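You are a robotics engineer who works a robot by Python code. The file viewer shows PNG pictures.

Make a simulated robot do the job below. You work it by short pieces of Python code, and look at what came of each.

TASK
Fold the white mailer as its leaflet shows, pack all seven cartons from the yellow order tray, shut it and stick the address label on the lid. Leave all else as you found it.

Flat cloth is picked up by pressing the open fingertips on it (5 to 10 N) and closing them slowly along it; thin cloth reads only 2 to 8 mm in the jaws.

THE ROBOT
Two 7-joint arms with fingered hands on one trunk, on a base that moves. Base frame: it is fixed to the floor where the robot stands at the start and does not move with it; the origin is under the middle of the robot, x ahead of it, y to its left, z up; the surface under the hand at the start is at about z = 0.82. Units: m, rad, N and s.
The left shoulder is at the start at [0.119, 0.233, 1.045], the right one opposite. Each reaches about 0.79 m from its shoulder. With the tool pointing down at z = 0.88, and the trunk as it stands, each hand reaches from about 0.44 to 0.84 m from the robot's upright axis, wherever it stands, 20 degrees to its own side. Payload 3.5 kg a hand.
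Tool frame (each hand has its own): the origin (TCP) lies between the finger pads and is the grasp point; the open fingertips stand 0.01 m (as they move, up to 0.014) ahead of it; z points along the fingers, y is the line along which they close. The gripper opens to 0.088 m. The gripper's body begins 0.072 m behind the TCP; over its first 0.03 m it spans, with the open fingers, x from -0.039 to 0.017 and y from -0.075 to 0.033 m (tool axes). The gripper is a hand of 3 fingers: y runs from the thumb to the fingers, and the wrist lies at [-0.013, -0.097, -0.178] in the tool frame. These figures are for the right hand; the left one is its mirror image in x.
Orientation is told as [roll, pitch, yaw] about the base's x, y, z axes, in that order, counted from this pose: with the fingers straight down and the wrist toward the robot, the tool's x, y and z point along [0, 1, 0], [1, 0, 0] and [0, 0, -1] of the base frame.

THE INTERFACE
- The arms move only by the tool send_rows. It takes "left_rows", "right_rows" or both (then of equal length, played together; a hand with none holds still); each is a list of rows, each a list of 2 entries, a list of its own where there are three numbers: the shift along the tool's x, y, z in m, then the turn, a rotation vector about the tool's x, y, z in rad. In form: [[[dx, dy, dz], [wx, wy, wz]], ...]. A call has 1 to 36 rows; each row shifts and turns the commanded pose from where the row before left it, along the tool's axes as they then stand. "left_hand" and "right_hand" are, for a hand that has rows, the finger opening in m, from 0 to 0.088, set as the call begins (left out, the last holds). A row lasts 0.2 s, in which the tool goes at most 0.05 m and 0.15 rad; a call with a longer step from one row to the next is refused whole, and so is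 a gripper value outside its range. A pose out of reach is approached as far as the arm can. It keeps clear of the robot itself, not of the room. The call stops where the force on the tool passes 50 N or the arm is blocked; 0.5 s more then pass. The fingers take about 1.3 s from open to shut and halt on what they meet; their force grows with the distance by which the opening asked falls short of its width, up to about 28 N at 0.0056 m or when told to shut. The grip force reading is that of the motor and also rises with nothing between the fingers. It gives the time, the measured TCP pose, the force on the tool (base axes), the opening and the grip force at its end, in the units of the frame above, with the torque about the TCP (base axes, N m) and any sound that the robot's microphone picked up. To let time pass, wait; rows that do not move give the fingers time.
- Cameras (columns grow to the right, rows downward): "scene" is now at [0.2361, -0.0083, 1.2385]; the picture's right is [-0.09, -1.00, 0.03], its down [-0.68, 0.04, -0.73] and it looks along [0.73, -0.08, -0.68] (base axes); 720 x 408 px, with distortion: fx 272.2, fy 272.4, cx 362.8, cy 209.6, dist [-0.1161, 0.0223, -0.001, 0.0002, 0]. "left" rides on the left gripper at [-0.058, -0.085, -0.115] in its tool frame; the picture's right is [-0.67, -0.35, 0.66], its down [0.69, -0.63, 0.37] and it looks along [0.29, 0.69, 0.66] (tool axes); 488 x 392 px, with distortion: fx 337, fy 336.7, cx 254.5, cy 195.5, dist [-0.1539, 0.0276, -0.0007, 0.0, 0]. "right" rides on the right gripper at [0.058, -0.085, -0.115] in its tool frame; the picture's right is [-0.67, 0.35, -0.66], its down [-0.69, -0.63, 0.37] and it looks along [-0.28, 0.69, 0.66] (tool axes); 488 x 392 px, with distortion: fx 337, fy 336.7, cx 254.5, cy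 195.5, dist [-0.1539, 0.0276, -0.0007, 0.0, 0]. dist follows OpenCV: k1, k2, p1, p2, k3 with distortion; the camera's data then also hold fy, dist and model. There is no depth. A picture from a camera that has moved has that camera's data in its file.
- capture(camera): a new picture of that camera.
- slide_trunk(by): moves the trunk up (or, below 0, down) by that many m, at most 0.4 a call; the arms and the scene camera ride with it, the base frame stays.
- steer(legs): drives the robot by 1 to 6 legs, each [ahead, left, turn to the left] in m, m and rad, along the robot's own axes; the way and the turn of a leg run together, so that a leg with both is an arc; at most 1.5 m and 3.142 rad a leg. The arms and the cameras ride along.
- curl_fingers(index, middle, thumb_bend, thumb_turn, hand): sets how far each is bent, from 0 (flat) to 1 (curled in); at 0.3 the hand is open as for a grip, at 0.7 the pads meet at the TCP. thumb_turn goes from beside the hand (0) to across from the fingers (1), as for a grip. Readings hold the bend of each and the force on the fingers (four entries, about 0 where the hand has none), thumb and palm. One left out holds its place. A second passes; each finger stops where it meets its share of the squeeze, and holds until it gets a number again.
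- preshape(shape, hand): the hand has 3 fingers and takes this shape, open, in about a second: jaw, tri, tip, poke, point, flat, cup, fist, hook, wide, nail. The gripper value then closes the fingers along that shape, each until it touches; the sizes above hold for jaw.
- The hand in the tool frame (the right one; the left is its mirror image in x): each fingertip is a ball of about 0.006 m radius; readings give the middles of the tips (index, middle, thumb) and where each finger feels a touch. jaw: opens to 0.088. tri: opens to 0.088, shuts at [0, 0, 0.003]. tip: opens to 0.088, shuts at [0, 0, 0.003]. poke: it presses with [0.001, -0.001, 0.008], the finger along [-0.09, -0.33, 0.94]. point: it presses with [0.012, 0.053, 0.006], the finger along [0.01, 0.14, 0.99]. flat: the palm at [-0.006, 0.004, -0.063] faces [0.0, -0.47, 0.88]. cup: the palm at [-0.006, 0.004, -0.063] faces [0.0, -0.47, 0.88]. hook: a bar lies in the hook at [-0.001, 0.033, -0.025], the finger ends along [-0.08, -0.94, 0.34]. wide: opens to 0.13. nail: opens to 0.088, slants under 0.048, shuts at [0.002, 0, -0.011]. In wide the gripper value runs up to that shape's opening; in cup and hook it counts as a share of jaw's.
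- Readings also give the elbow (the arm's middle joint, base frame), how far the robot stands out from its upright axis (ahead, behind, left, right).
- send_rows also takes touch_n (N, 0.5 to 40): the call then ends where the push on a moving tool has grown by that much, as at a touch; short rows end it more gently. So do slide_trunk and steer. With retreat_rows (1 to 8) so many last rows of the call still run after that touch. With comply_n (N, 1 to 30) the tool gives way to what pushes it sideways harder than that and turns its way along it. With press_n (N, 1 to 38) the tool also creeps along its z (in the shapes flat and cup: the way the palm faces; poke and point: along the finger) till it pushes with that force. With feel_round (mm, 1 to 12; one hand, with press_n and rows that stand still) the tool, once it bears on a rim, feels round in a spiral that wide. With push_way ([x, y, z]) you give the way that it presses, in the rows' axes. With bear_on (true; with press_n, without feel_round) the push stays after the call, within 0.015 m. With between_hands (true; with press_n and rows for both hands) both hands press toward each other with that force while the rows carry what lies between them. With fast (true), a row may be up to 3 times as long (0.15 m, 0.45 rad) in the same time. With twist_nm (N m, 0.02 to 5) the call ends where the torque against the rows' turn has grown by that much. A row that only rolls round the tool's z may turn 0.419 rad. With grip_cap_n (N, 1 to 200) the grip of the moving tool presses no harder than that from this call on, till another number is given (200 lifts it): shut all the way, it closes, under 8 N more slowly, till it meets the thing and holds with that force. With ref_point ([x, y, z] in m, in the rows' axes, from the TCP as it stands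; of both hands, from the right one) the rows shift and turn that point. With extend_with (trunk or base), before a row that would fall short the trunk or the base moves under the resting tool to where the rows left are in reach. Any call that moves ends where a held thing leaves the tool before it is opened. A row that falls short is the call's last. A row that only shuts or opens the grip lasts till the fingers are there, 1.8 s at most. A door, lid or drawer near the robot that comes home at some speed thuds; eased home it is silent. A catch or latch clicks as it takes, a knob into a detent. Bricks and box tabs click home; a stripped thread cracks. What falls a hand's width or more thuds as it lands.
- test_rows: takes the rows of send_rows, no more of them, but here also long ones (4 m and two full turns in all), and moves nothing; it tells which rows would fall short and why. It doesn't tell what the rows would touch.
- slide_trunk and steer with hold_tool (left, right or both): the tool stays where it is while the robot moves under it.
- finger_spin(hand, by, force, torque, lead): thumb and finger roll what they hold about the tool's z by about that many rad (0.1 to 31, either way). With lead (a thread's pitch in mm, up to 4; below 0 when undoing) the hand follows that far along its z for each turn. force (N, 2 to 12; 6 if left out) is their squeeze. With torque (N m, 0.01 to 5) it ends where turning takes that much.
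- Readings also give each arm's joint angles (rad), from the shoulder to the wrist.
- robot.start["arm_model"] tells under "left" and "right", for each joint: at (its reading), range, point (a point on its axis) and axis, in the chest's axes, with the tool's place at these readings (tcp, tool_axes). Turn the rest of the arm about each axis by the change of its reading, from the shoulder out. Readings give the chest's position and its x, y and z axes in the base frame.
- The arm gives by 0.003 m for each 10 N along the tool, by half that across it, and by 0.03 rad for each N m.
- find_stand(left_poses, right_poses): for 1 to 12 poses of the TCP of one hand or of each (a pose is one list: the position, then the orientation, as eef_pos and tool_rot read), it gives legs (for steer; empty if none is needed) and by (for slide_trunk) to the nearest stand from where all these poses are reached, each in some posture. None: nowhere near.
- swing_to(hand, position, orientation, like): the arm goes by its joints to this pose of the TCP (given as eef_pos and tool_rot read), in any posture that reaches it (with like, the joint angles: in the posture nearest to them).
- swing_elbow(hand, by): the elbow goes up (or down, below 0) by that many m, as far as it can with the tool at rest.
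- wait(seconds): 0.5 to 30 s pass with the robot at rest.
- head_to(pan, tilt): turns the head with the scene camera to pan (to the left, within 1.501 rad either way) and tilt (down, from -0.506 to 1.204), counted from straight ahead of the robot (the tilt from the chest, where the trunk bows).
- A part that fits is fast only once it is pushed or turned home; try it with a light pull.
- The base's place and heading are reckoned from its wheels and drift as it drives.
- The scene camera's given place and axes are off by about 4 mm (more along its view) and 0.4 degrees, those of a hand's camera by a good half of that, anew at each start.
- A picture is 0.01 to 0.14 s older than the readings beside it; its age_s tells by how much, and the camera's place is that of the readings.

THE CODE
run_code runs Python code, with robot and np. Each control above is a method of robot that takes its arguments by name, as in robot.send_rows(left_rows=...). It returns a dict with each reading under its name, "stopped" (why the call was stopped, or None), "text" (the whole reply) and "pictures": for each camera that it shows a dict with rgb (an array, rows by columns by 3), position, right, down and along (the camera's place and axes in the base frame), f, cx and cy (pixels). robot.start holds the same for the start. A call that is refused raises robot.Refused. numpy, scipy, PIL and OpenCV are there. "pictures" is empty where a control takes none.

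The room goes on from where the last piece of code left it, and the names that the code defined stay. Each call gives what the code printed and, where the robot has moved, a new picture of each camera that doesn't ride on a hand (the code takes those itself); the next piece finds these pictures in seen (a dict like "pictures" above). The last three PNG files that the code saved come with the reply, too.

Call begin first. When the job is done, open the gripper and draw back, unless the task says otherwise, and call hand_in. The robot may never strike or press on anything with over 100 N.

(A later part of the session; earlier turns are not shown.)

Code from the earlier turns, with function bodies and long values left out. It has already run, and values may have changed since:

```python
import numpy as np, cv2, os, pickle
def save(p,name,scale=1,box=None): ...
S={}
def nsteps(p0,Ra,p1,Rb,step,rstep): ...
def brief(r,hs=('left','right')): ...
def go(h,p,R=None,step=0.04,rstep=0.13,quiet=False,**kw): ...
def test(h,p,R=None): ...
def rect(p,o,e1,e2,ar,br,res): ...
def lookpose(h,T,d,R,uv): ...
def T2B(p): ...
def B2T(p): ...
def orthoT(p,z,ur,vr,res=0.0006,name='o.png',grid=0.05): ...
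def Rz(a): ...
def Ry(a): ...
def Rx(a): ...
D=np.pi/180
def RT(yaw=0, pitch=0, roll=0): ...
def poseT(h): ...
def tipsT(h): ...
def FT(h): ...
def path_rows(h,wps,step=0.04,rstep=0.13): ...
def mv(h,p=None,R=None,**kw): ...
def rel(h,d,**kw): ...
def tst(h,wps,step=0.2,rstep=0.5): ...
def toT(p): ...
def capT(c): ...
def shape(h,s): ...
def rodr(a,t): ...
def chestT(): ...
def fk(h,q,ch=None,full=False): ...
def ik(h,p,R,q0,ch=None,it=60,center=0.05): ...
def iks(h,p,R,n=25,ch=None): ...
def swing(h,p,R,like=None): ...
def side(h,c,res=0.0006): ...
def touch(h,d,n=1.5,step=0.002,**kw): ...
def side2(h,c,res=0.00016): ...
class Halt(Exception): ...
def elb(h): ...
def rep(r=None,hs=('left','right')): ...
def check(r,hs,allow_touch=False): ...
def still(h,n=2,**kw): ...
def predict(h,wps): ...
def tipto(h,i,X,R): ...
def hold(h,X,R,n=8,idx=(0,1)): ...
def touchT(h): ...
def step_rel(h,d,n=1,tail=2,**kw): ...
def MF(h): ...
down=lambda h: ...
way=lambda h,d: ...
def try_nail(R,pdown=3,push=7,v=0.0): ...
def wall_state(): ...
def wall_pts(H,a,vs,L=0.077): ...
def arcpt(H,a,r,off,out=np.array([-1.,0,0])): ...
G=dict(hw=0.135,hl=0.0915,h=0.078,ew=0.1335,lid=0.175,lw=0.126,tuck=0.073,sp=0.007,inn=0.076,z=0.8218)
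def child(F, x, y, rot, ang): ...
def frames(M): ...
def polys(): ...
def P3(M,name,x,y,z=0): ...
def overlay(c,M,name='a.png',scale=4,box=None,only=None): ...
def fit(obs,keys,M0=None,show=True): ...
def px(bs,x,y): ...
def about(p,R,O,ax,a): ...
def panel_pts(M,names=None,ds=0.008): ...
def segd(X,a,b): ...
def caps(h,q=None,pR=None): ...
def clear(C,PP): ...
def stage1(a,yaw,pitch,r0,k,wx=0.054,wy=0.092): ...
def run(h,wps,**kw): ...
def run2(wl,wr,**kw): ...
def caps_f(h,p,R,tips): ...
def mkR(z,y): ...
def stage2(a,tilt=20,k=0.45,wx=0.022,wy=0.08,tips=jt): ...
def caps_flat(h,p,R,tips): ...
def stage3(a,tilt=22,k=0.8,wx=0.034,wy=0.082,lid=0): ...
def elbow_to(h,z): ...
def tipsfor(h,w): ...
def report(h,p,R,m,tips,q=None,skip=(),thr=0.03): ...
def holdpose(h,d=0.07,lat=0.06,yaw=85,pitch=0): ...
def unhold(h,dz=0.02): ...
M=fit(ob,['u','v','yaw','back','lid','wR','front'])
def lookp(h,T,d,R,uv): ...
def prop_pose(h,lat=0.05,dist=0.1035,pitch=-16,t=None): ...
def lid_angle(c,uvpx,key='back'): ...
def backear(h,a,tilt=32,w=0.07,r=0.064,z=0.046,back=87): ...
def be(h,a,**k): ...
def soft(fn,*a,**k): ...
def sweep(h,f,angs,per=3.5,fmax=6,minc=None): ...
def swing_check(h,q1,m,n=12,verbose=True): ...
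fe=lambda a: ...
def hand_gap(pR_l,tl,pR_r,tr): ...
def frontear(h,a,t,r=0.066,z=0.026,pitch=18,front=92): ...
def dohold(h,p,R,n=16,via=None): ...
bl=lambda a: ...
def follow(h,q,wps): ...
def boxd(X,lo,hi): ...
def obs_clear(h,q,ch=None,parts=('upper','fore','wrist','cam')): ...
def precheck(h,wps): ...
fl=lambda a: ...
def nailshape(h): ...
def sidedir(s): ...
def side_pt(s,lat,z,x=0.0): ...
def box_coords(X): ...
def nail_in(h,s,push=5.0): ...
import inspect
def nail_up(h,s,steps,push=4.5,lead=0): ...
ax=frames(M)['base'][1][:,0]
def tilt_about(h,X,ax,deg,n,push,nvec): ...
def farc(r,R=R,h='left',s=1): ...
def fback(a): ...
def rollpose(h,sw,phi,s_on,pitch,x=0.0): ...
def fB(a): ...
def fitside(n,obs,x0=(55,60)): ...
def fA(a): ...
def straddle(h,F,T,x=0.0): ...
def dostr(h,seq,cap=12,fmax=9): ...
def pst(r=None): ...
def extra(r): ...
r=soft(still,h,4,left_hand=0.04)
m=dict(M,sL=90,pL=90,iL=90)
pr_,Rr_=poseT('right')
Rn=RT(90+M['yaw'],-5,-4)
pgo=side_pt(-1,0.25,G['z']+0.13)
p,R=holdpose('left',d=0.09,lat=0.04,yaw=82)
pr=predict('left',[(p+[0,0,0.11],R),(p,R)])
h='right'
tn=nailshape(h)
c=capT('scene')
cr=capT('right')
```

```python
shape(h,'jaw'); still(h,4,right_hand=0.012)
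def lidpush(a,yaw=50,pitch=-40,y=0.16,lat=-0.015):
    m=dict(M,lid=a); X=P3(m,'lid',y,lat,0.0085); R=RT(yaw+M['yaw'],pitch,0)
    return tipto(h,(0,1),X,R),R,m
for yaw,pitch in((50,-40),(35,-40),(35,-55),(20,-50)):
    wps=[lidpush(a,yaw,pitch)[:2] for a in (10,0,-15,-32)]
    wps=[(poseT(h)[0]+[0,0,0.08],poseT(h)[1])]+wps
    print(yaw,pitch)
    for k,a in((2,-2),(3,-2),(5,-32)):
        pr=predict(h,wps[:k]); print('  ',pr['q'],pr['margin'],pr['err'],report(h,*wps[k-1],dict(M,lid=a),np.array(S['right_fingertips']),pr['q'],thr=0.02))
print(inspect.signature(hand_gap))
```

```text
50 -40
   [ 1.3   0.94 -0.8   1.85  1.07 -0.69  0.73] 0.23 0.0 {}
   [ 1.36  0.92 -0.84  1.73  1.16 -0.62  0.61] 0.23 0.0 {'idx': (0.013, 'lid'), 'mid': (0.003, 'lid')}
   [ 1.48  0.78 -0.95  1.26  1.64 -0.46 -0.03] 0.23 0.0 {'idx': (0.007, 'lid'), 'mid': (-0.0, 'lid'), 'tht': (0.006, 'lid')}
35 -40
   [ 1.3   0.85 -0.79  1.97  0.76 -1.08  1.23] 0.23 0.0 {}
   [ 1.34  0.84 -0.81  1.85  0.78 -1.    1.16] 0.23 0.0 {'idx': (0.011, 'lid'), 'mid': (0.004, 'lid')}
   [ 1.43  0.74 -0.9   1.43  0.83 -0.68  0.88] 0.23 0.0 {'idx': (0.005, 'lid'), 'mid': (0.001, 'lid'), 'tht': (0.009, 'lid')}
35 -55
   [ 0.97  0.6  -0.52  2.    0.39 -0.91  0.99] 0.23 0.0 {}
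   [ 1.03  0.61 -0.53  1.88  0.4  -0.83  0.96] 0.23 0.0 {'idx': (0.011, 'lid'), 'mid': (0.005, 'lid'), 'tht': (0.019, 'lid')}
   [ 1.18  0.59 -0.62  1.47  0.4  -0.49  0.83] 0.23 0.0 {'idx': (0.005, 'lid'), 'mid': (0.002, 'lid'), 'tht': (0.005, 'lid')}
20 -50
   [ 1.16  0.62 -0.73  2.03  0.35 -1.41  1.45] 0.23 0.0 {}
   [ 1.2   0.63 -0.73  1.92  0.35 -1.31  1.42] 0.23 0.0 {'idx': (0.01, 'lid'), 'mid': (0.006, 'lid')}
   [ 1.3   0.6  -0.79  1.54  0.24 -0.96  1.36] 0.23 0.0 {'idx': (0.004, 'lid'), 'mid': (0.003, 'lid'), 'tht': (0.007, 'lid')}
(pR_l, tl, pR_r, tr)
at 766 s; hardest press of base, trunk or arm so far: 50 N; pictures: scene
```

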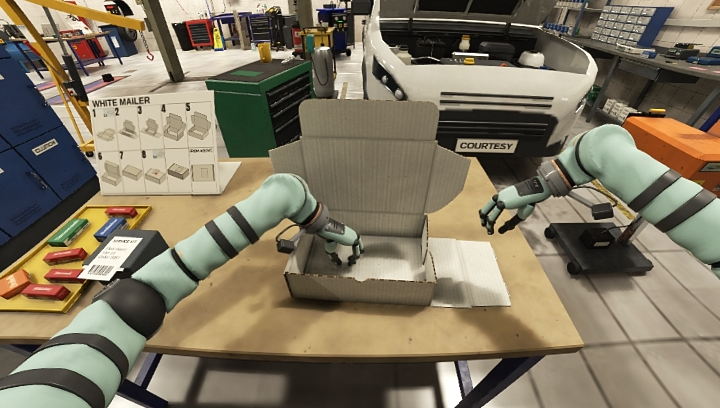

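```python
f=lambda a:lidpush(a,52,-30)
p0,R0_=poseT(h)
run(h,[(p0+[0,0,0.08],R0_),f(14)[:2]])
a=sweep(h,f,[14,0,-10,-20,-30],per=3,fmax=5)
sweep(h,f,[a or -30,-10,12],per=5,fmax=5)
run(h,[(side_pt(-1,0.25,G['z']+0.19),Rn),(side_pt(-1,0.27,G['z']+0.10),Rn)])
c=capT('scene'); bs=overlay(c,dict(M,lid=-15),'a.png')
```

```text
R p [ 0.6641 -0.1166  1.0481] ypr [ 48.  -29.9  -0. ] F [ 0.1  0.4 -0.4] w 0.0119 ff [0.0, 0.0, 0.0, 0.0, 0.0, 0.0] elb [ 0.42 -0.5   1.08]
   >> left_still pressing with: 20
   >> left_touch: [[-0.0083, 0.0118, 0.01], [0.0057, 0.0108, 0.0108], [-0.0024, -0.0161, 0.0093]]
STOP: stopped in row 3 (left hand): the held thing left the tool; the commanded pose is now the measured one
L p [ 0.637  -0.052   0.8327] ypr [-85.8  -0.6  -0.1] F [ 1.4  0.8 18.8] w 0.011 ff [6.9, 2.5, 0.0, 0.0, 9.0, 0.0] elb [0.43 0.24 0.97]
R p [ 0.672  -0.118   1.0512] ypr [ 48.  -29.9  -0. ] F [ 0.1 -0.1 -0.5] w 0.0119 ff [0.1, 0.0, 0.1, 0.0, 0.0, 0.0] elb [ 0.42 -0.49  1.09]
   >> left_still pressing with: 20
   >> left_touch: [[-0.0078, 0.0098, 0.0088], [0.0065, 0.0083, 0.0092], [-0.0037, -0.0089, 0.0091]]
0 [-1.7 -0.4 -1.3] [0.1, 0.1, 0.0, 0.0, 0.1, 0.0] []
-10 [-0.3 -0.3  0.7] [0.1, 0.1, 0.0, 0.0, 0.1, 0.0] []
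-20 [-1.5  0.1 -0.5] [0.1, 1.2, 0.0, 0.0, 0.0, 0.0] [array([ 0.7831, -0.1184,  1.0644])]
-30 [-2.2 -0.5  0. ] [0.0, 1.6, 0.1, 0.0, 0.0, 0.1] [array([ 0.8036, -0.1238,  1.0417])]
-10 [ 0.5 -0.2 -0.2] [0.0, 0.1, 0.0, 0.0, 0.0, 0.1] []
12 [-0.1  0.5 -0.7] [0.1, 0.0, 0.0, 0.0, 0.1, 0.0] []
R p [ 0.6172 -0.3618  0.9203] ypr [85.9 -5.3 -4.3] F [ 0.6  0.6 -0.7] w 0.0122 ff [0.0, 0.0, 0.0, 0.0, 0.0, 0.0] elb [ 0.34 -0.57  1.06]
   >> left_still pressing with: 20
   >> left_touch: [[-0.0084, 0.0117, 0.0097], -, [-0.0032, -0.0168, 0.0094]]
at 781 s; hardest press of base, trunk or arm so far: 50 N; pictures: scene, a.png
```

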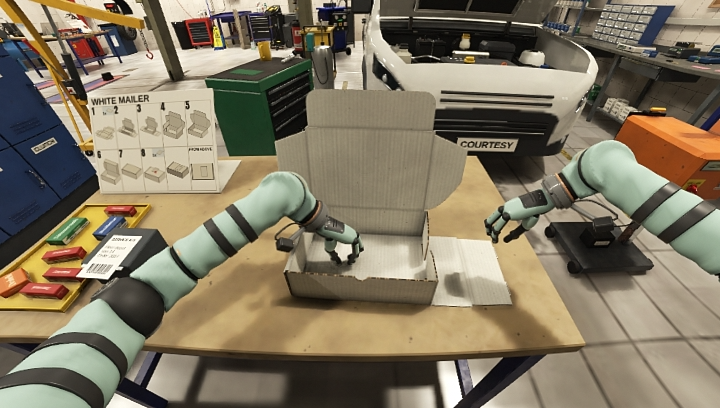

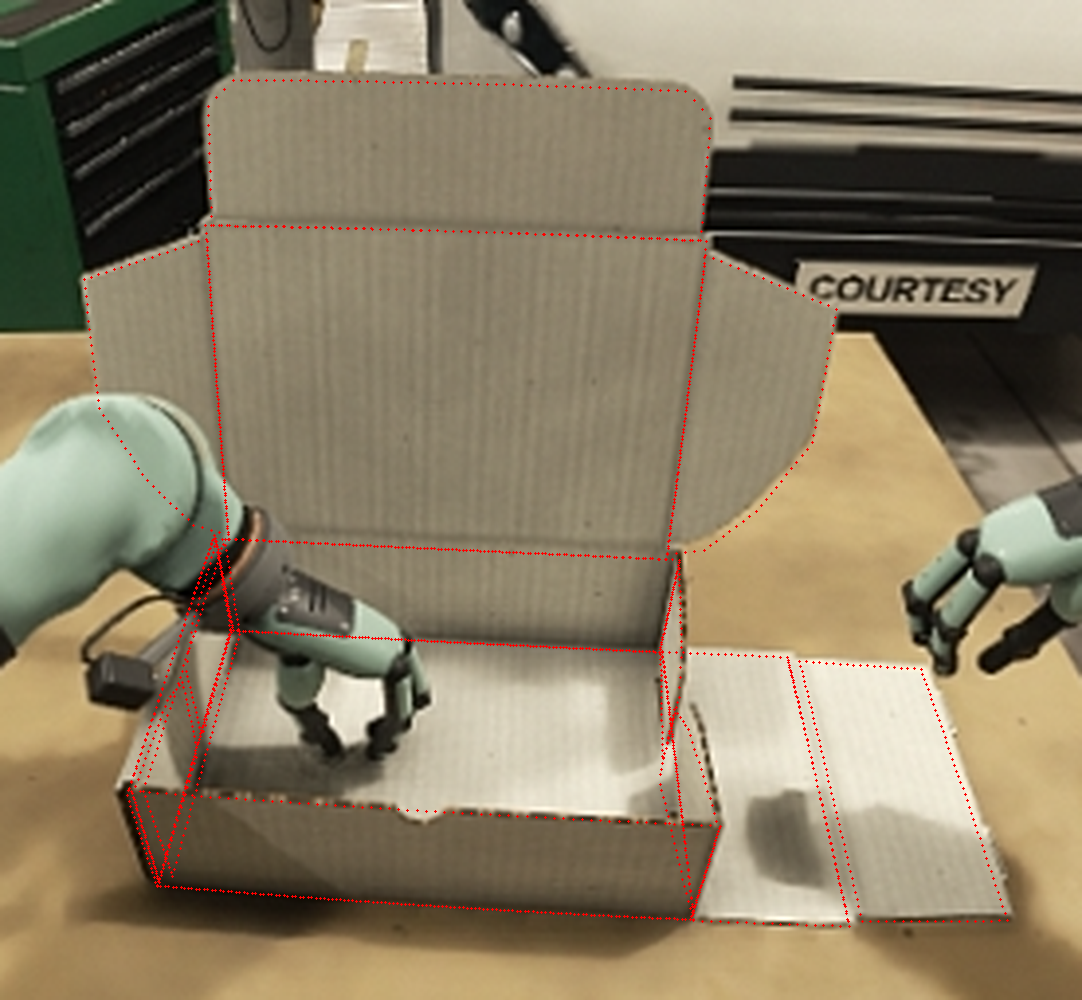

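```python
M['lid']=-16
tn=nailshape(h); print(tn)
p=side_pt(-1,0.314,0.8205+0.012)-Rn@tn
run(h,[(p+[0,0,0.03],Rn),(p,Rn)],step=0.015,quiet=True)
r=soft(still,h,6,press_n=3,push_way=down(h)); rep(None,(h,)); print(box_coords(tipsT(h)[2]),[box_coords(t) for t in touchT(h) if t is not None])
ok=nail_in(h,-1,5.3)
if ok: ok=nail_up(h,-1,[0.006,0.008,0.01,0.01],6)
save(capT('right'),'l1.png',4,(130,230,290,392))
c=capT('scene'); save(c,'s.png',5,(410,190,550,320))
```

```text
[ 0.0004 -0.0265 -0.0118]
R p [ 0.6157 -0.3802  0.8173] ypr [85.8 -5.3 -3.8] F [-0.1 -0.4  0.6] w 0.0128 ff [0.1, 0.0, 0.0, 0.0, 0.9, 0.0] elb [ 0.33 -0.57  1.02]
[-0.0003 -0.3147  0.005 ] [array([-0.0007, -0.3155, -0.0029])]
[-0.0012 -0.3105  0.0051] 1.2 2.6 [array([-0.0015, -0.309 , -0.0025])]
[-0.0016 -0.3068  0.0049] 0.8 2.6 [array([-0.0024, -0.3073, -0.0027])]
[-0.0015 -0.3052  0.0035] 1.6 3.7 [array([-0.0023, -0.3036, -0.0013])]
[-0.0017 -0.3061  0.0039] 2.5 5.1 [array([-0.0032, -0.3037, -0.0004])]
[-0.0007 -0.3054  0.0046] 3.7 6.2 [array([-0.0016, -0.3034, -0.0001])]
[-0.0014 -0.3056  0.0059] 5.5 10.0 [array([-0.0013, -0.3015,  0.0011])]
ang 1 [-0.0011 -0.3042  0.01  ] rad 0.1695 Ft -0.1 Fr 5.4 7.8 [array([ 0.0006,  0.003 , -0.0051])]
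ang 3 [-0.0027 -0.3039  0.0169] rad 0.1697 Ft 0.2 Fr 5.9 8.3 [array([ 0.0019,  0.0035, -0.004 ])]
ang 6 [-0.0031 -0.3021  0.0271] rad 0.1693 Ft 0.3 Fr 5.3 8.0 [array([ 0.0016,  0.0037, -0.0036])]
ang 10 [-0.0026 -0.2997  0.0377] rad 0.1690 Ft 0.1 Fr 5.5 7.9 [array([ 0.0024,  0.0039, -0.0038])]
at 803 s; hardest press of base, trunk or arm so far: 50 N; pictures: scene, l1.png, s.png
```

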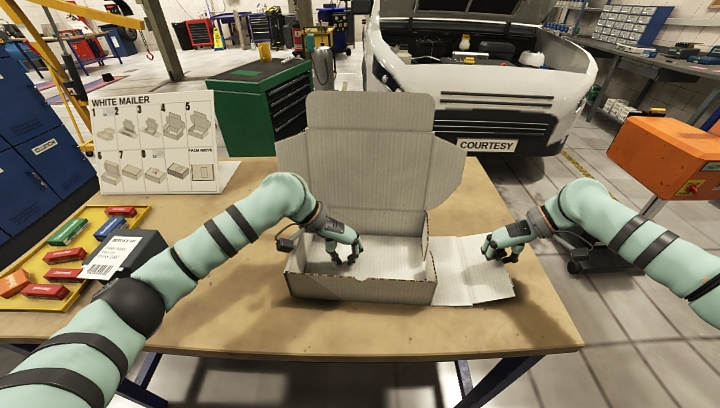

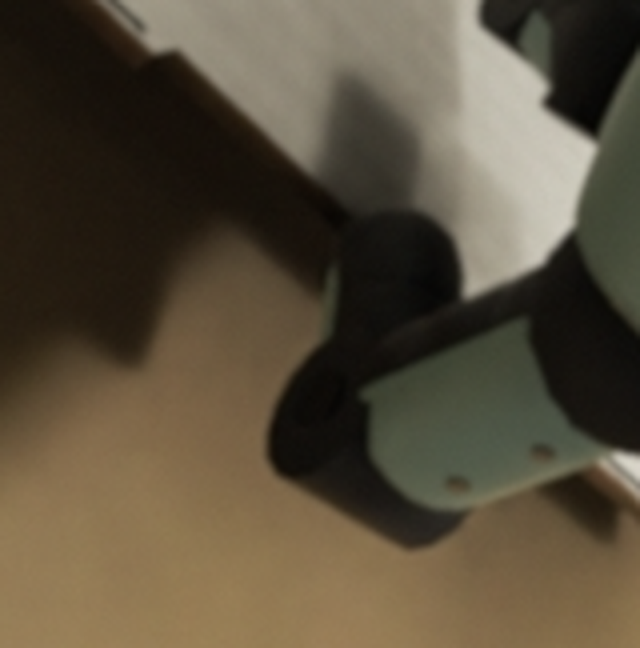

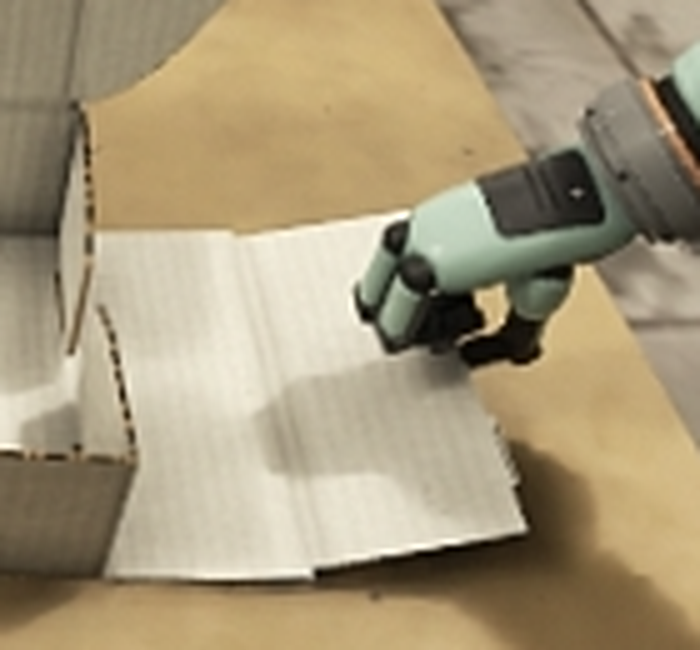

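```python
nv=-sidedir(-1)*np.cos(12*D)-np.array([0,0,1])*np.sin(12*D)
ok=True
for k in range(2):
    X=tipsT(h)[2]-sidedir(-1)*0.004-np.array([0,0,0.004])
    soft(tilt_about,h,X,ax,6,6,5.3,nv)
    b=box_coords(tipsT(h)[2]); print(b,[(box_coords(x)-b).round(4) for x in touchT(h) if x is not None],MF(h)); rep(None,(h,))
    if S[h+'_finger forces'][4]<0.6: ok=False; break
if ok: ok=nail_up(h,-1,[0.01,0.01,0.01,0.01],5.5,lead=2)
if ok: ok=nail_up(h,-1,[0.012,0.012,0.012,0.012],4.0,lead=0)
c=capT('scene'); save(c,'s.png',5,(410,170,550,320))
```

```text
[-0.0024 -0.3004  0.0375] [array([ 0.0017,  0.0059, -0.0033])] [-0.2 -6.   1.1]
R p [ 0.6161 -0.3628  0.8538] ypr [ 85.6 -11.1  -3.6] F [ 0.3 -6.1  0.8] w 0.0147 ff [0.0, 0.0, 0.1, 0.0, 8.0, 0.0] elb [ 0.33 -0.57  1.02]
[-0.0027 -0.3005  0.0353] [array([ 0.    ,  0.0056, -0.0015])] [ 0.3 -5.1  0.8]
R p [ 0.6146 -0.3626  0.8552] ypr [ 85.9 -16.6  -3.6] F [ 0.5 -6.   1.2] w 0.0141 ff [0.1, 0.0, 0.1, 0.0, 7.1, 0.1] elb [ 0.33 -0.57  1.01]
ang 14 [-0.0026 -0.2975  0.0457] rad 0.1688 Ft 0.1 Fr 5.3 7.2 [array([-0.0001,  0.0044, -0.0016])]
ang 18 [-0.0023 -0.2935  0.0556] rad 0.1680 Ft 0.3 Fr 4.7 7.5 [array([ 0.001 ,  0.0064, -0.0034])]
ang 22 [-0.0011 -0.2886  0.0638] rad 0.1663 Ft 1.0 Fr 4.1 8.3 [array([ 0.0008,  0.006 , -0.0039])]
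ang 25 [-0.0023 -0.2836  0.0729] rad 0.1656 Ft 0.3 Fr 3.9 7.1 [array([ 0.0015,  0.0054, -0.0042])]
ang 27 [-0.0018 -0.2758  0.0826] rad 0.1632 Ft 0.5 Fr 3.6 4.7 [array([ 0.0017,  0.004 , -0.0045])]
ang 32 [-0.0033 -0.2671  0.0925] rad 0.1613 Ft 1.1 Fr 3.0 4.1 [array([ 0.002 ,  0.0051, -0.0041])]
ang 36 [-0.0035 -0.2586  0.102 ] rad 0.1603 Ft 0.6 Fr 2.6 3.5 [array([ 0.0013,  0.0048, -0.0035])]
ang 41 [-0.0001 -0.2498  0.1097] rad 0.1588 Ft 0.6 Fr 2.0 3.1 [array([-0.0002,  0.0056, -0.0037])]
at 821 s; hardest press of base, trunk or arm so far: 50 N; pictures: scene, s.png
```

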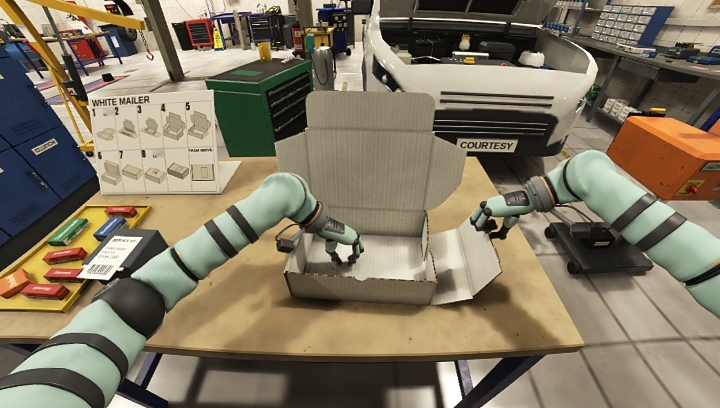

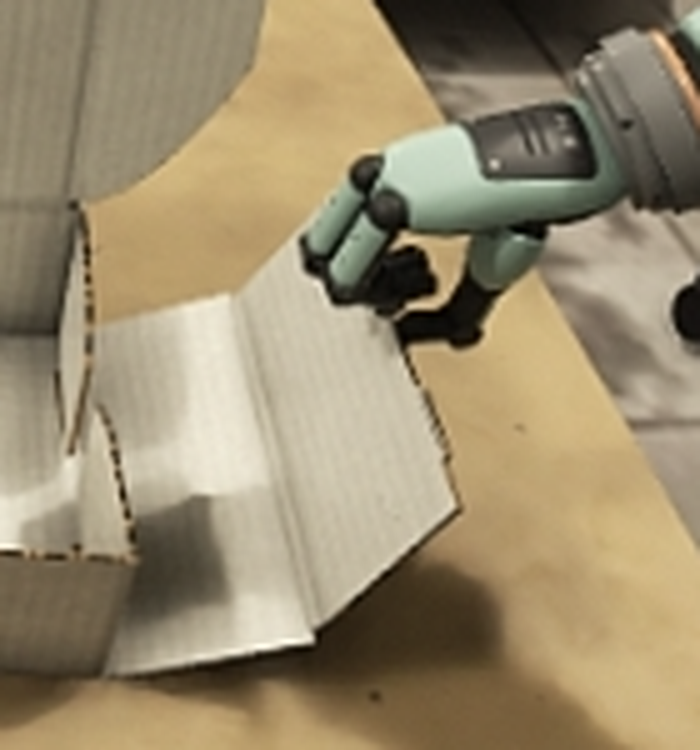

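```python
R=poseT(h)[1]
sweep(h,farc(0.153,R,'right',-1),[44,52,58,65],per=2,fmax=6)
def fback(a):
    r=0.153+(65-a)/36*0.007
    return tipto(h,2,side_pt(-1,G['hw']+r*np.cos(a*D),G['z']+r*np.sin(a*D)),R),R
sweep(h,fback,[65,50,40,32,26],per=3,fmax=6)
soft(rel,h,sidedir(-1)*0.02,step=0.01,quiet=True)
soft(rel,h,np.array([0,0,0.07])+sidedir(-1)*0.01,quiet=True)
shape(h,'jaw'); still(h,3,right_hand=0.088); print(S['right_fingertips'])
c=capT('scene'); cr=capT('right'); M.update(sR=18,pR=12.5,iR=12.5)
bs=overlay(c,M,'a.png'); HB=overlay(cr,M,'b.png')
```

```text
52 [ 0.3 -1.8  0.4] [0.0, 0.0, 0.0, 0.0, 1.7, 0.0] [array([ 0.621 , -0.3161,  0.9388])]
58 [ 0.4 -2.2  0.6] [0.0, 0.1, 0.0, 0.1, 1.4, 0.0] [array([ 0.6226, -0.3026,  0.9469])]
65 [-0.1 -1.3 -0.3] [0.0, 0.1, 0.0, 0.0, 1.2, 0.1] [array([ 0.6262, -0.2863,  0.9549])]
50 [ 0.1 -0.8 -0.3] [0.0, 0.1, 0.0, 0.0, 0.8, 0.0] [array([ 0.6184, -0.3205,  0.9433])]
40 [-0.7 -0.6 -1. ] [0.0, 0.0, 0.0, 0.0, 0.5, 0.1] [array([ 0.6173, -0.3444,  0.9253])]
32 [-0.3 -0.4 -1. ] [0.1, 0.0, 0.0, 0.0, 0.2, 0.1] []
26 [-0.2  0.3  0. ] [0.0, 0.0, 0.0, 0.1, 0.0, 0.0] []
[[0.0057, 0.0504, 0.0016], [-0.0095, 0.0491, 0.0032], [-0.0001, -0.0511, 0.001]]
at 833 s; hardest press of base, trunk or arm so far: 50 N; pictures: scene, a.png, b.png
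```

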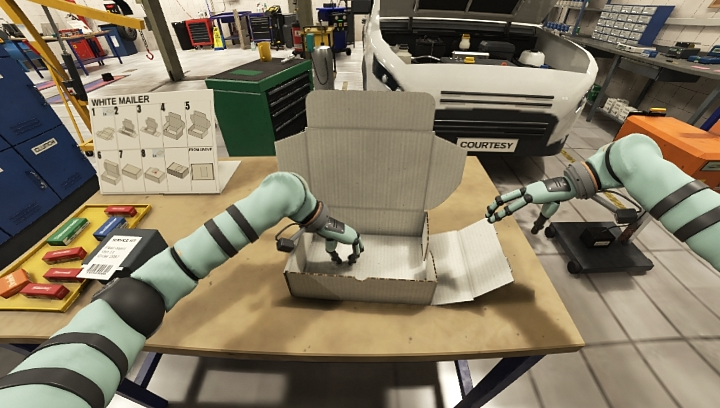

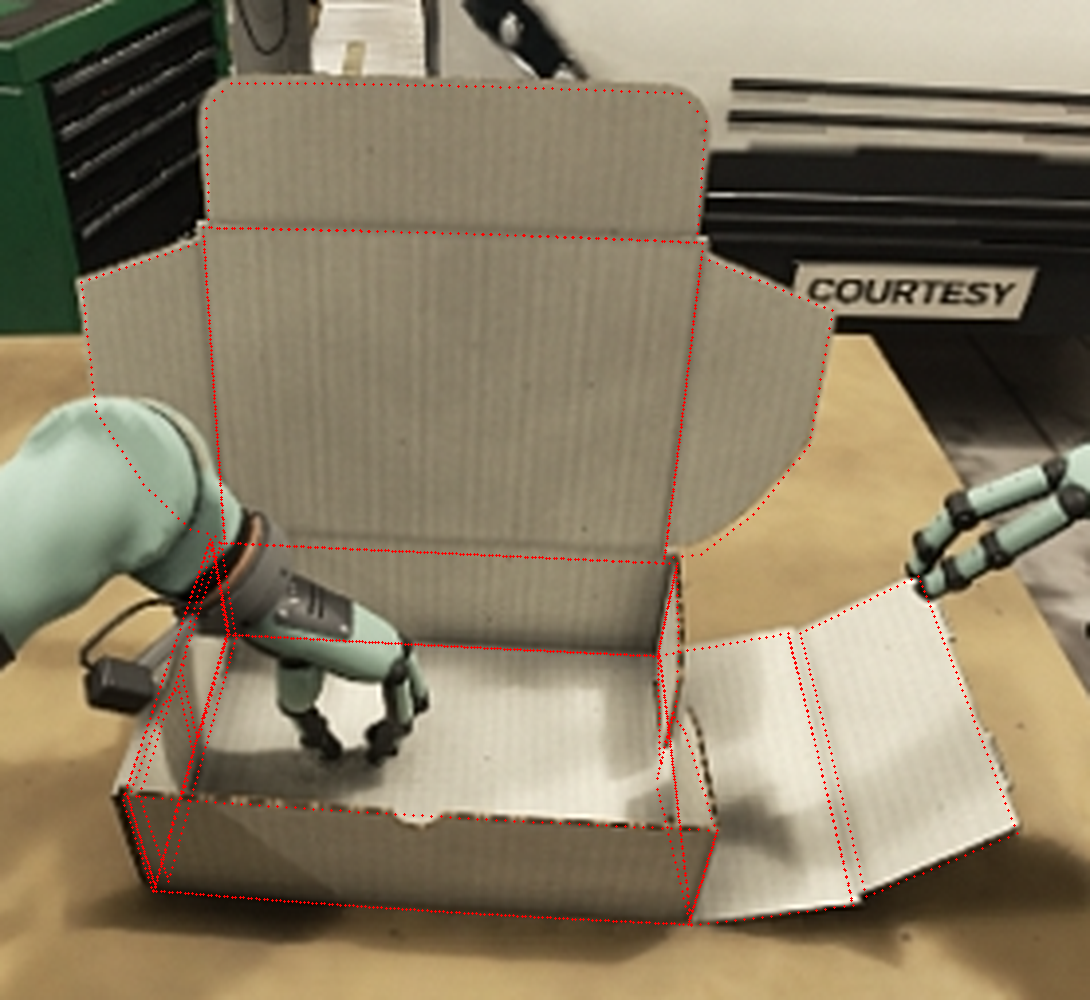

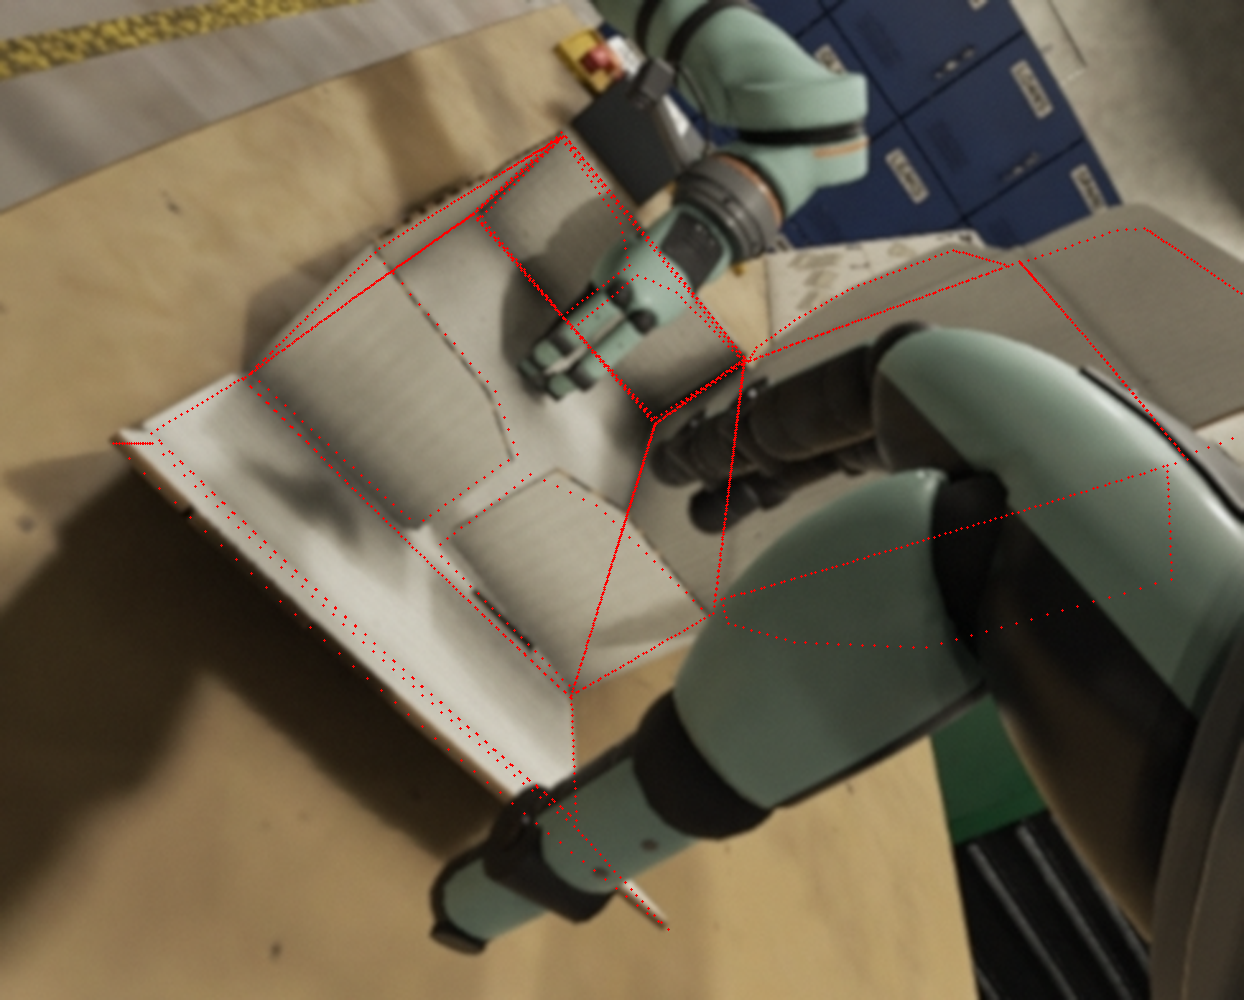

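```python
M.update(back=90,lid=-14)
def tip2(h,lat,z,pitch):
    s=1 if h=='left' else -1; R=RT(-s*90+M['yaw'],pitch,0)
    return tipto(h,(0,1),side_pt(s,lat,G['z']+z),R),R
p1,R1=tip2(h,0.294,0.064,-10)
print(predict(h,[(p1+[0,0,0.04],R1),(p1,R1)]))
run(h,[(p1+[0,0,0.04],R1),(p1,R1)],step=0.025,quiet=True)
K=np.array([[0,0.294,0.064,-10],[20,0.236,0.090,-10],[30,0.208,0.110,-13],[40,0.176,0.123,-16],[50,0.145,0.125,-18],[60,0.122,0.120,-20],[70,0.102,0.114,-21],[80,0.084,0.107,-22]])
fK=lambda a:tip2(h,*[np.interp(a,K[:,0],K[:,j]) for j in(1,2,3)])
a=sweep(h,fK,[0,20,30,40,50,60,70,80],per=2.5,fmax=4)
c=capT('scene'); cr=capT('right'); m=dict(M,sR=80,pR=40,iR=40)
bs=overlay(c,m,'a.png'); HB=overlay(cr,m,'b.png')
```

```text
{'elb': array([ 0.33, -0.58,  1.04]), 'zmin': np.float64(1.039), 'margin': 0.1, 'err': np.float64(0.0), 'q': array([ 1.  ,  1.23, -0.67,  1.22,  2.71, -1.71, -0.89])}
20 [ 0.2 -1.  -0.8] [0.1, 0.8, 0.0, 0.0, 0.0, 0.0] [array([ 0.627 , -0.3241,  0.9451])]
30 [-0.4 -1.8 -1.1] [0.0, 1.1, 0.1, 0.0, 0.1, 0.0] [array([ 0.629 , -0.2923,  0.9435])]
40 [-0.1 -2.2  0.3] [0.0, 1.0, 0.1, 0.0, 0.1, 0.1] [array([ 0.6317, -0.2619,  0.9426])]
50 [ 0.3 -0.2 -0.2] [0.1, 1.0, 0.1, 0.0, 0.0, 0.1] [array([ 0.6297, -0.2345,  0.9421])]
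60 [ 0.3 -1.3 -0.1] [0.1, 1.1, 0.0, 0.0, 0.1, 0.0] [array([ 0.6342, -0.2114,  0.9384])]
70 [-0.  -1.9  0.6] [0.1, 2.3, 0.1, 0.0, 0.0, 0.0] [array([ 0.6342, -0.1907,  0.9298])]
80 [-0.7 -1.1  0.8] [0.0, 1.9, 0.0, 0.1, 0.1, 0.0] [array([ 0.637 , -0.1687,  0.9249])]
at 845 s; hardest press of base, trunk or arm so far: 50 N; pictures: scene, a.png, b.png
```

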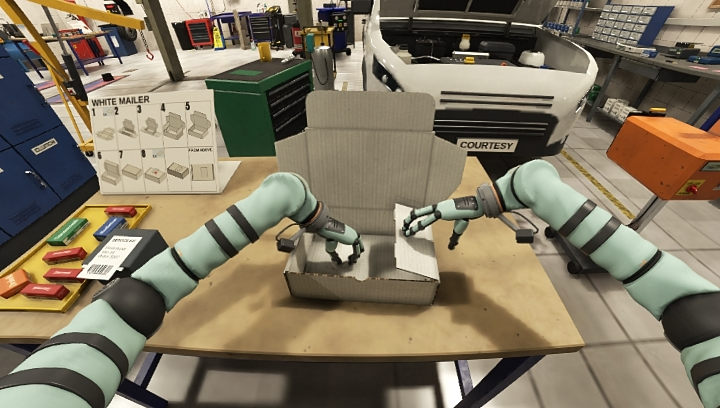

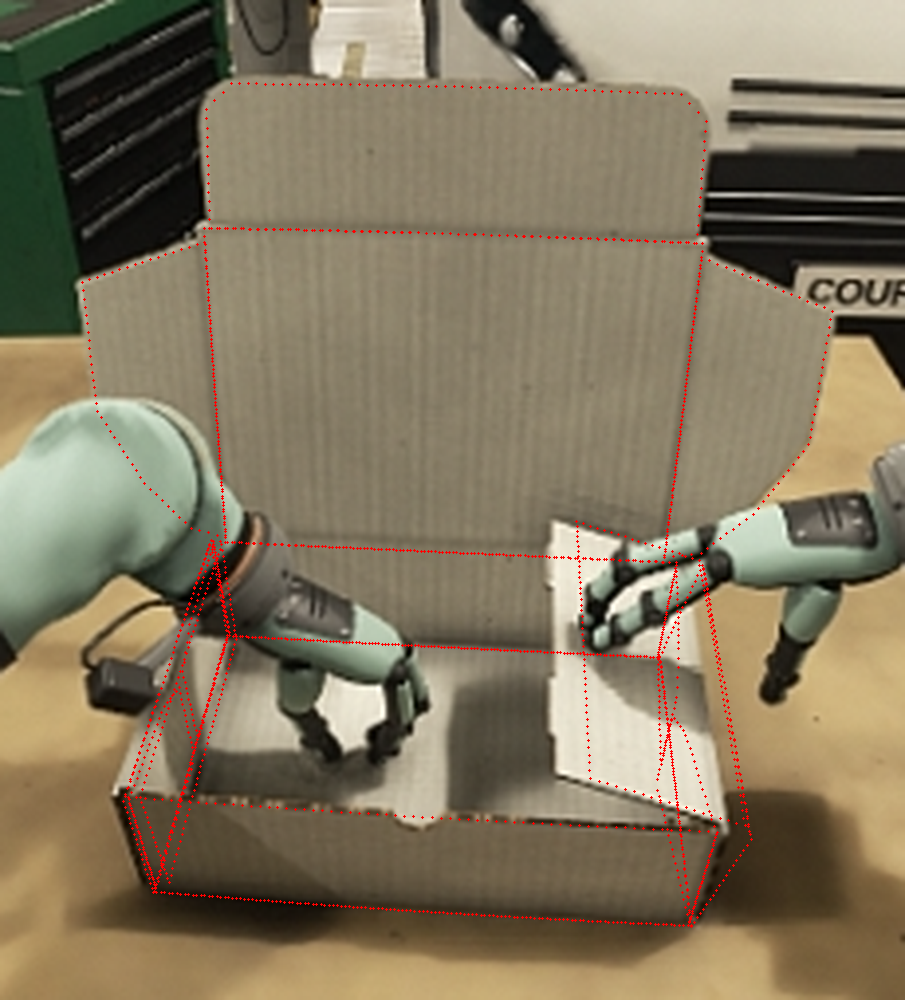

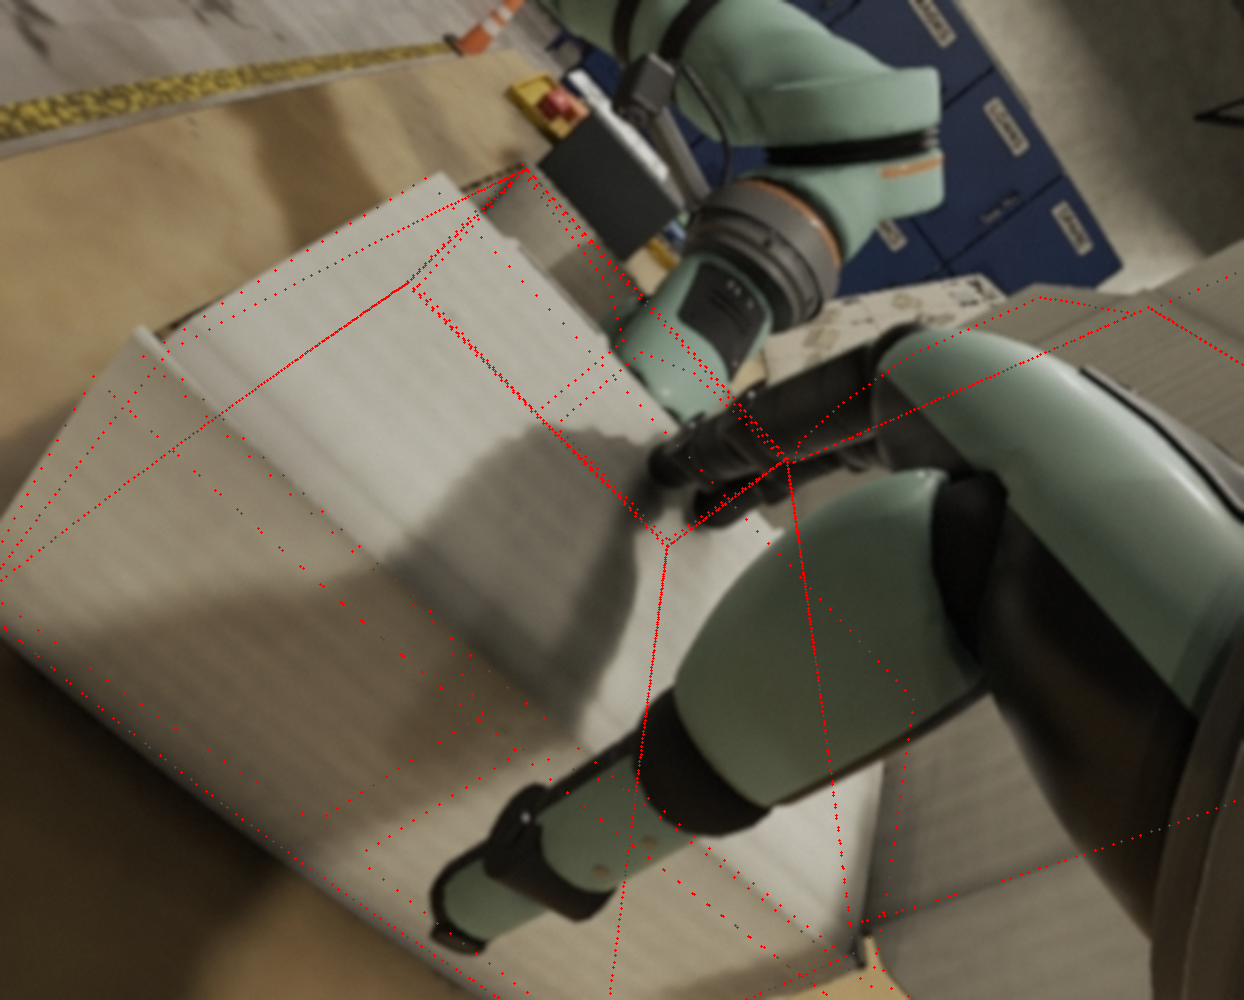

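```python
ok=dostr(h,[((0.083,0.102),(0.168,0.060)),((0.083,0.096),(0.160,0.056)),((0.083,0.091),(0.152,0.056)),((0.083,0.085),(0.147,0.055)),((0.083,0.075),(0.1455,0.052))])
if ok: ok=dostr(h,[((0.085,0.064),(0.1452,0.050)),((0.089,0.053),(0.1452,0.047))])
c=capT('scene'); save(c,'s.png',5,(340,190,480,320)); save(capT('left'),'l.png',2); save(capT('right'),'r.png',2)
```

```text
F [0.0828 0.1019] T [0.1689 0.0604] w 0.082 [0.1, 1.9, 0.1, 0.0, 0.1, 0.0] [-0.8 -0.9  1.4] []
F [0.0832 0.0981] T [0.1644 0.0566] w 0.074 [0.0, 1.5, 0.1, 0.0, 0.1, 0.0] [-0.9 -1.2  1.3] []
F [0.0827 0.0901] T [0.1511 0.0546] w 0.065 [0.0, 2.0, 0.0, 0.0, 0.0, 0.0] [0.4 0.  1.9] []
F [0.0875 0.0812] T [0.1459 0.0545] w 0.058 [1.2, 0.6, 0.0, 0.0, 3.9, 0.0] [-0.7 -4.5  1.7] []
F [0.0851 0.0755] T [0.1462 0.0528] w 0.054 [0.5, 1.2, 0.0, 0.0, 4.4, 0.0] [-0.2 -5.6  4.1] []
F [0.0856 0.0625] T [0.147  0.0494] w 0.049 [1.2, 0.7, 0.0, 0.1, 4.7, 0.1] [ 0.6 -4.4  4.6] []
F [0.0887 0.0529] T [0.1462 0.0474] w 0.044 [1.2, 1.4, 0.0, 0.0, 5.8, 0.0] [ 0.4 -2.9  3.6] []
at 854 s; hardest press of base, trunk or arm so far: 50 N; pictures: scene, s.png, l.png, r.png
```

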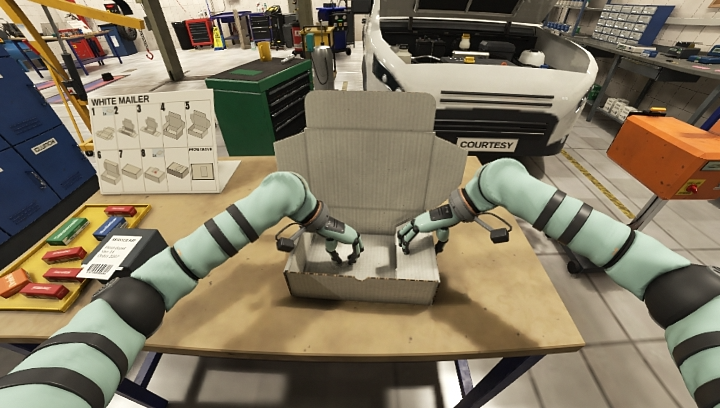

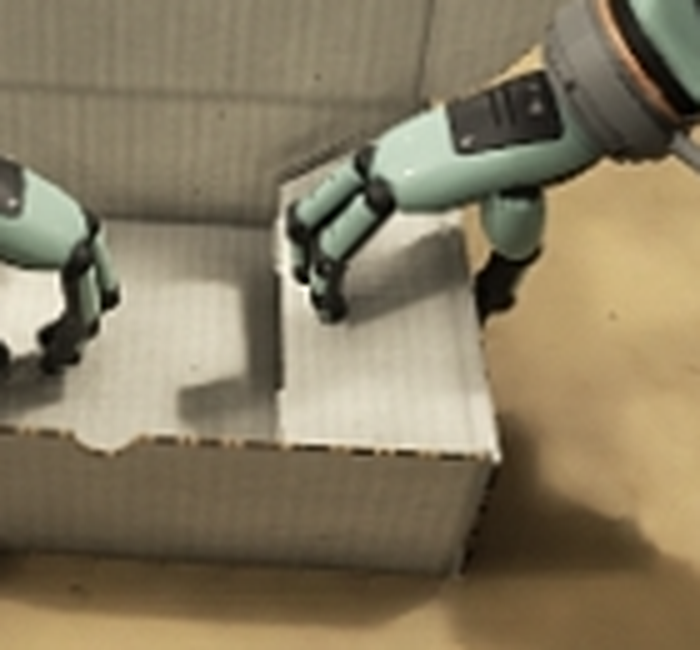

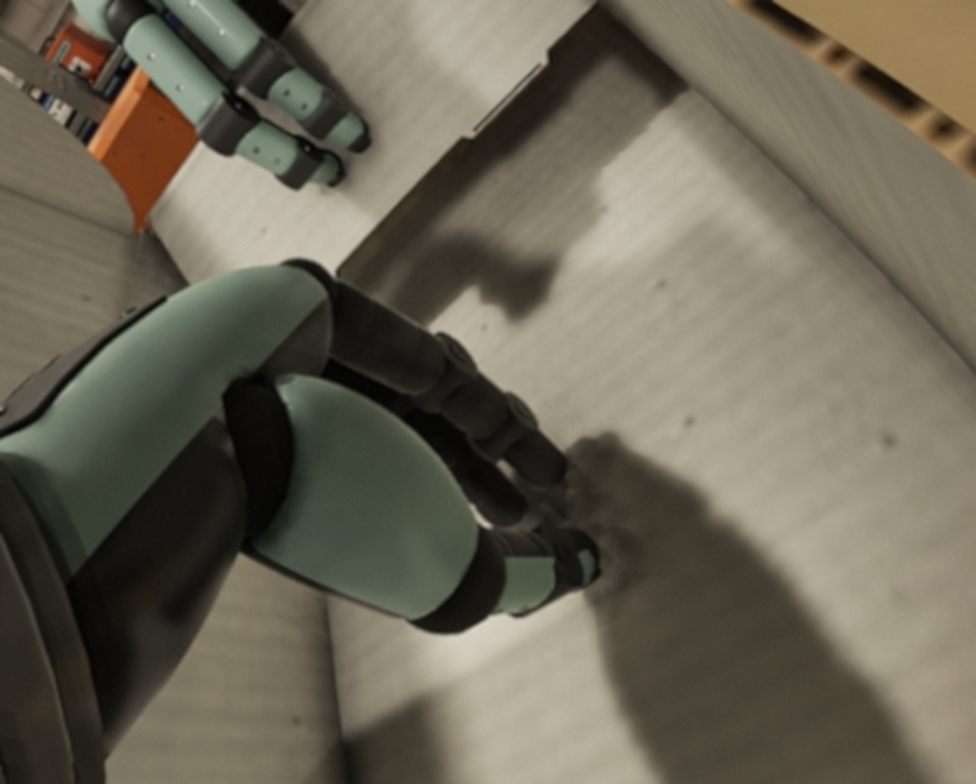

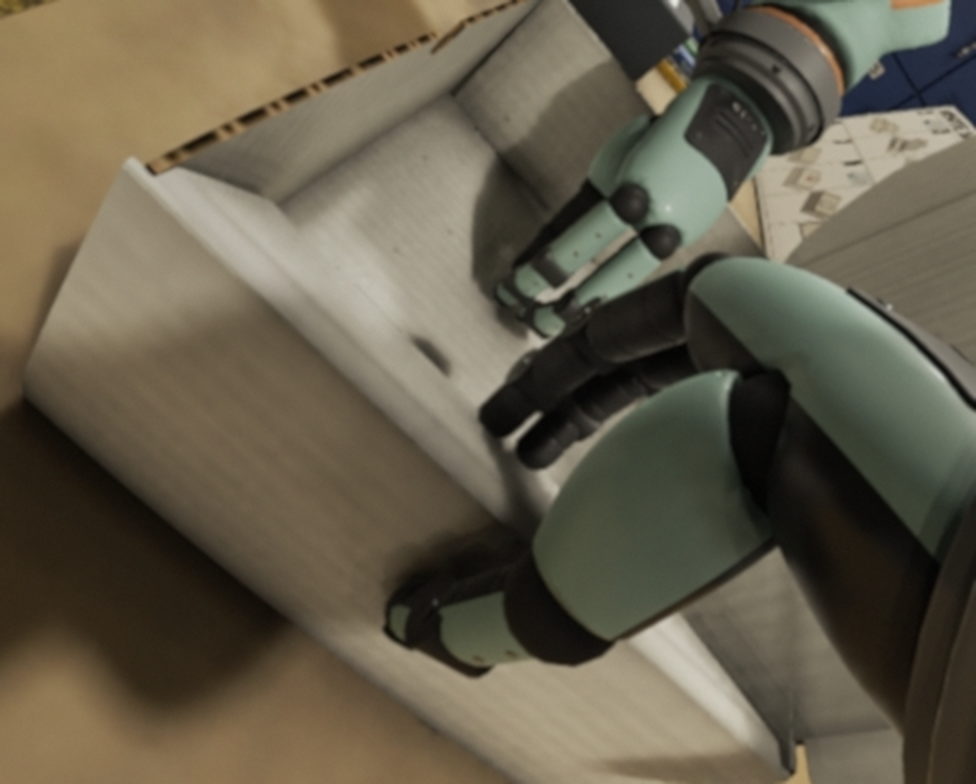

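```python
ok=dostr(h,[((0.095,0.045),(0.1458,0.045)),((0.101,0.037),(0.1458,0.041)),((0.105,0.030),(0.146,0.035)),((0.107,0.024),(0.1465,0.029))],fmax=11)
if ok:
    r=soft(step_rel,h,sidedir(-1)*0.003+np.array([0,0,0.001]),4,3,right_hand=0.012,grip_cap_n=20); pst(r)
    r=soft(step_rel,h,sidedir(-1)*0.003+np.array([0,0,0.0]),4,4,right_hand=0.0,grip_cap_n=200); pst(r)
save(capT('left'),'l.png',4,(130,0,400,200))
```

```text
F [0.0947 0.0447] T [0.1466 0.0461] w 0.038 [0.6, 1.6, 0.0, 0.0, 3.1, 0.1] [-1.3 -1.8  3.6] []
F [0.1025 0.0379] T [0.1461 0.0432] w 0.032 [1.0, 1.2, 0.0, 0.0, 3.2, 0.1] [-0.1 -1.   4.1] []
F [0.1066 0.0303] T [0.146  0.0358] w 0.029 [1.1, 1.0, 0.0, 0.0, 4.7, 0.0] [-0.2 -3.1  4.2] []
F [0.1069 0.025 ] T [0.1457 0.0297] w 0.027 [1.1, 0.6, 0.0, 0.0, 3.9, 0.0] [-0.5 -2.5  4.1] []
F [0.1132 0.0241] T [0.1463 0.0279] w 0.0217 [9.2, 5.8, 0.0, 0.0, 17.5, 0.0] [-0.2 -2.  -0.7] []
F [0.1252 0.0257] T [0.1406 0.0282] w 0.0137 [9.9, 3.1, 0.0, 0.1, 19.9, 0.0] [ 0.5 -7.   0.5] []
at 863 s; hardest press of base, trunk or arm so far: 50 N; pictures: scene, l.png
```

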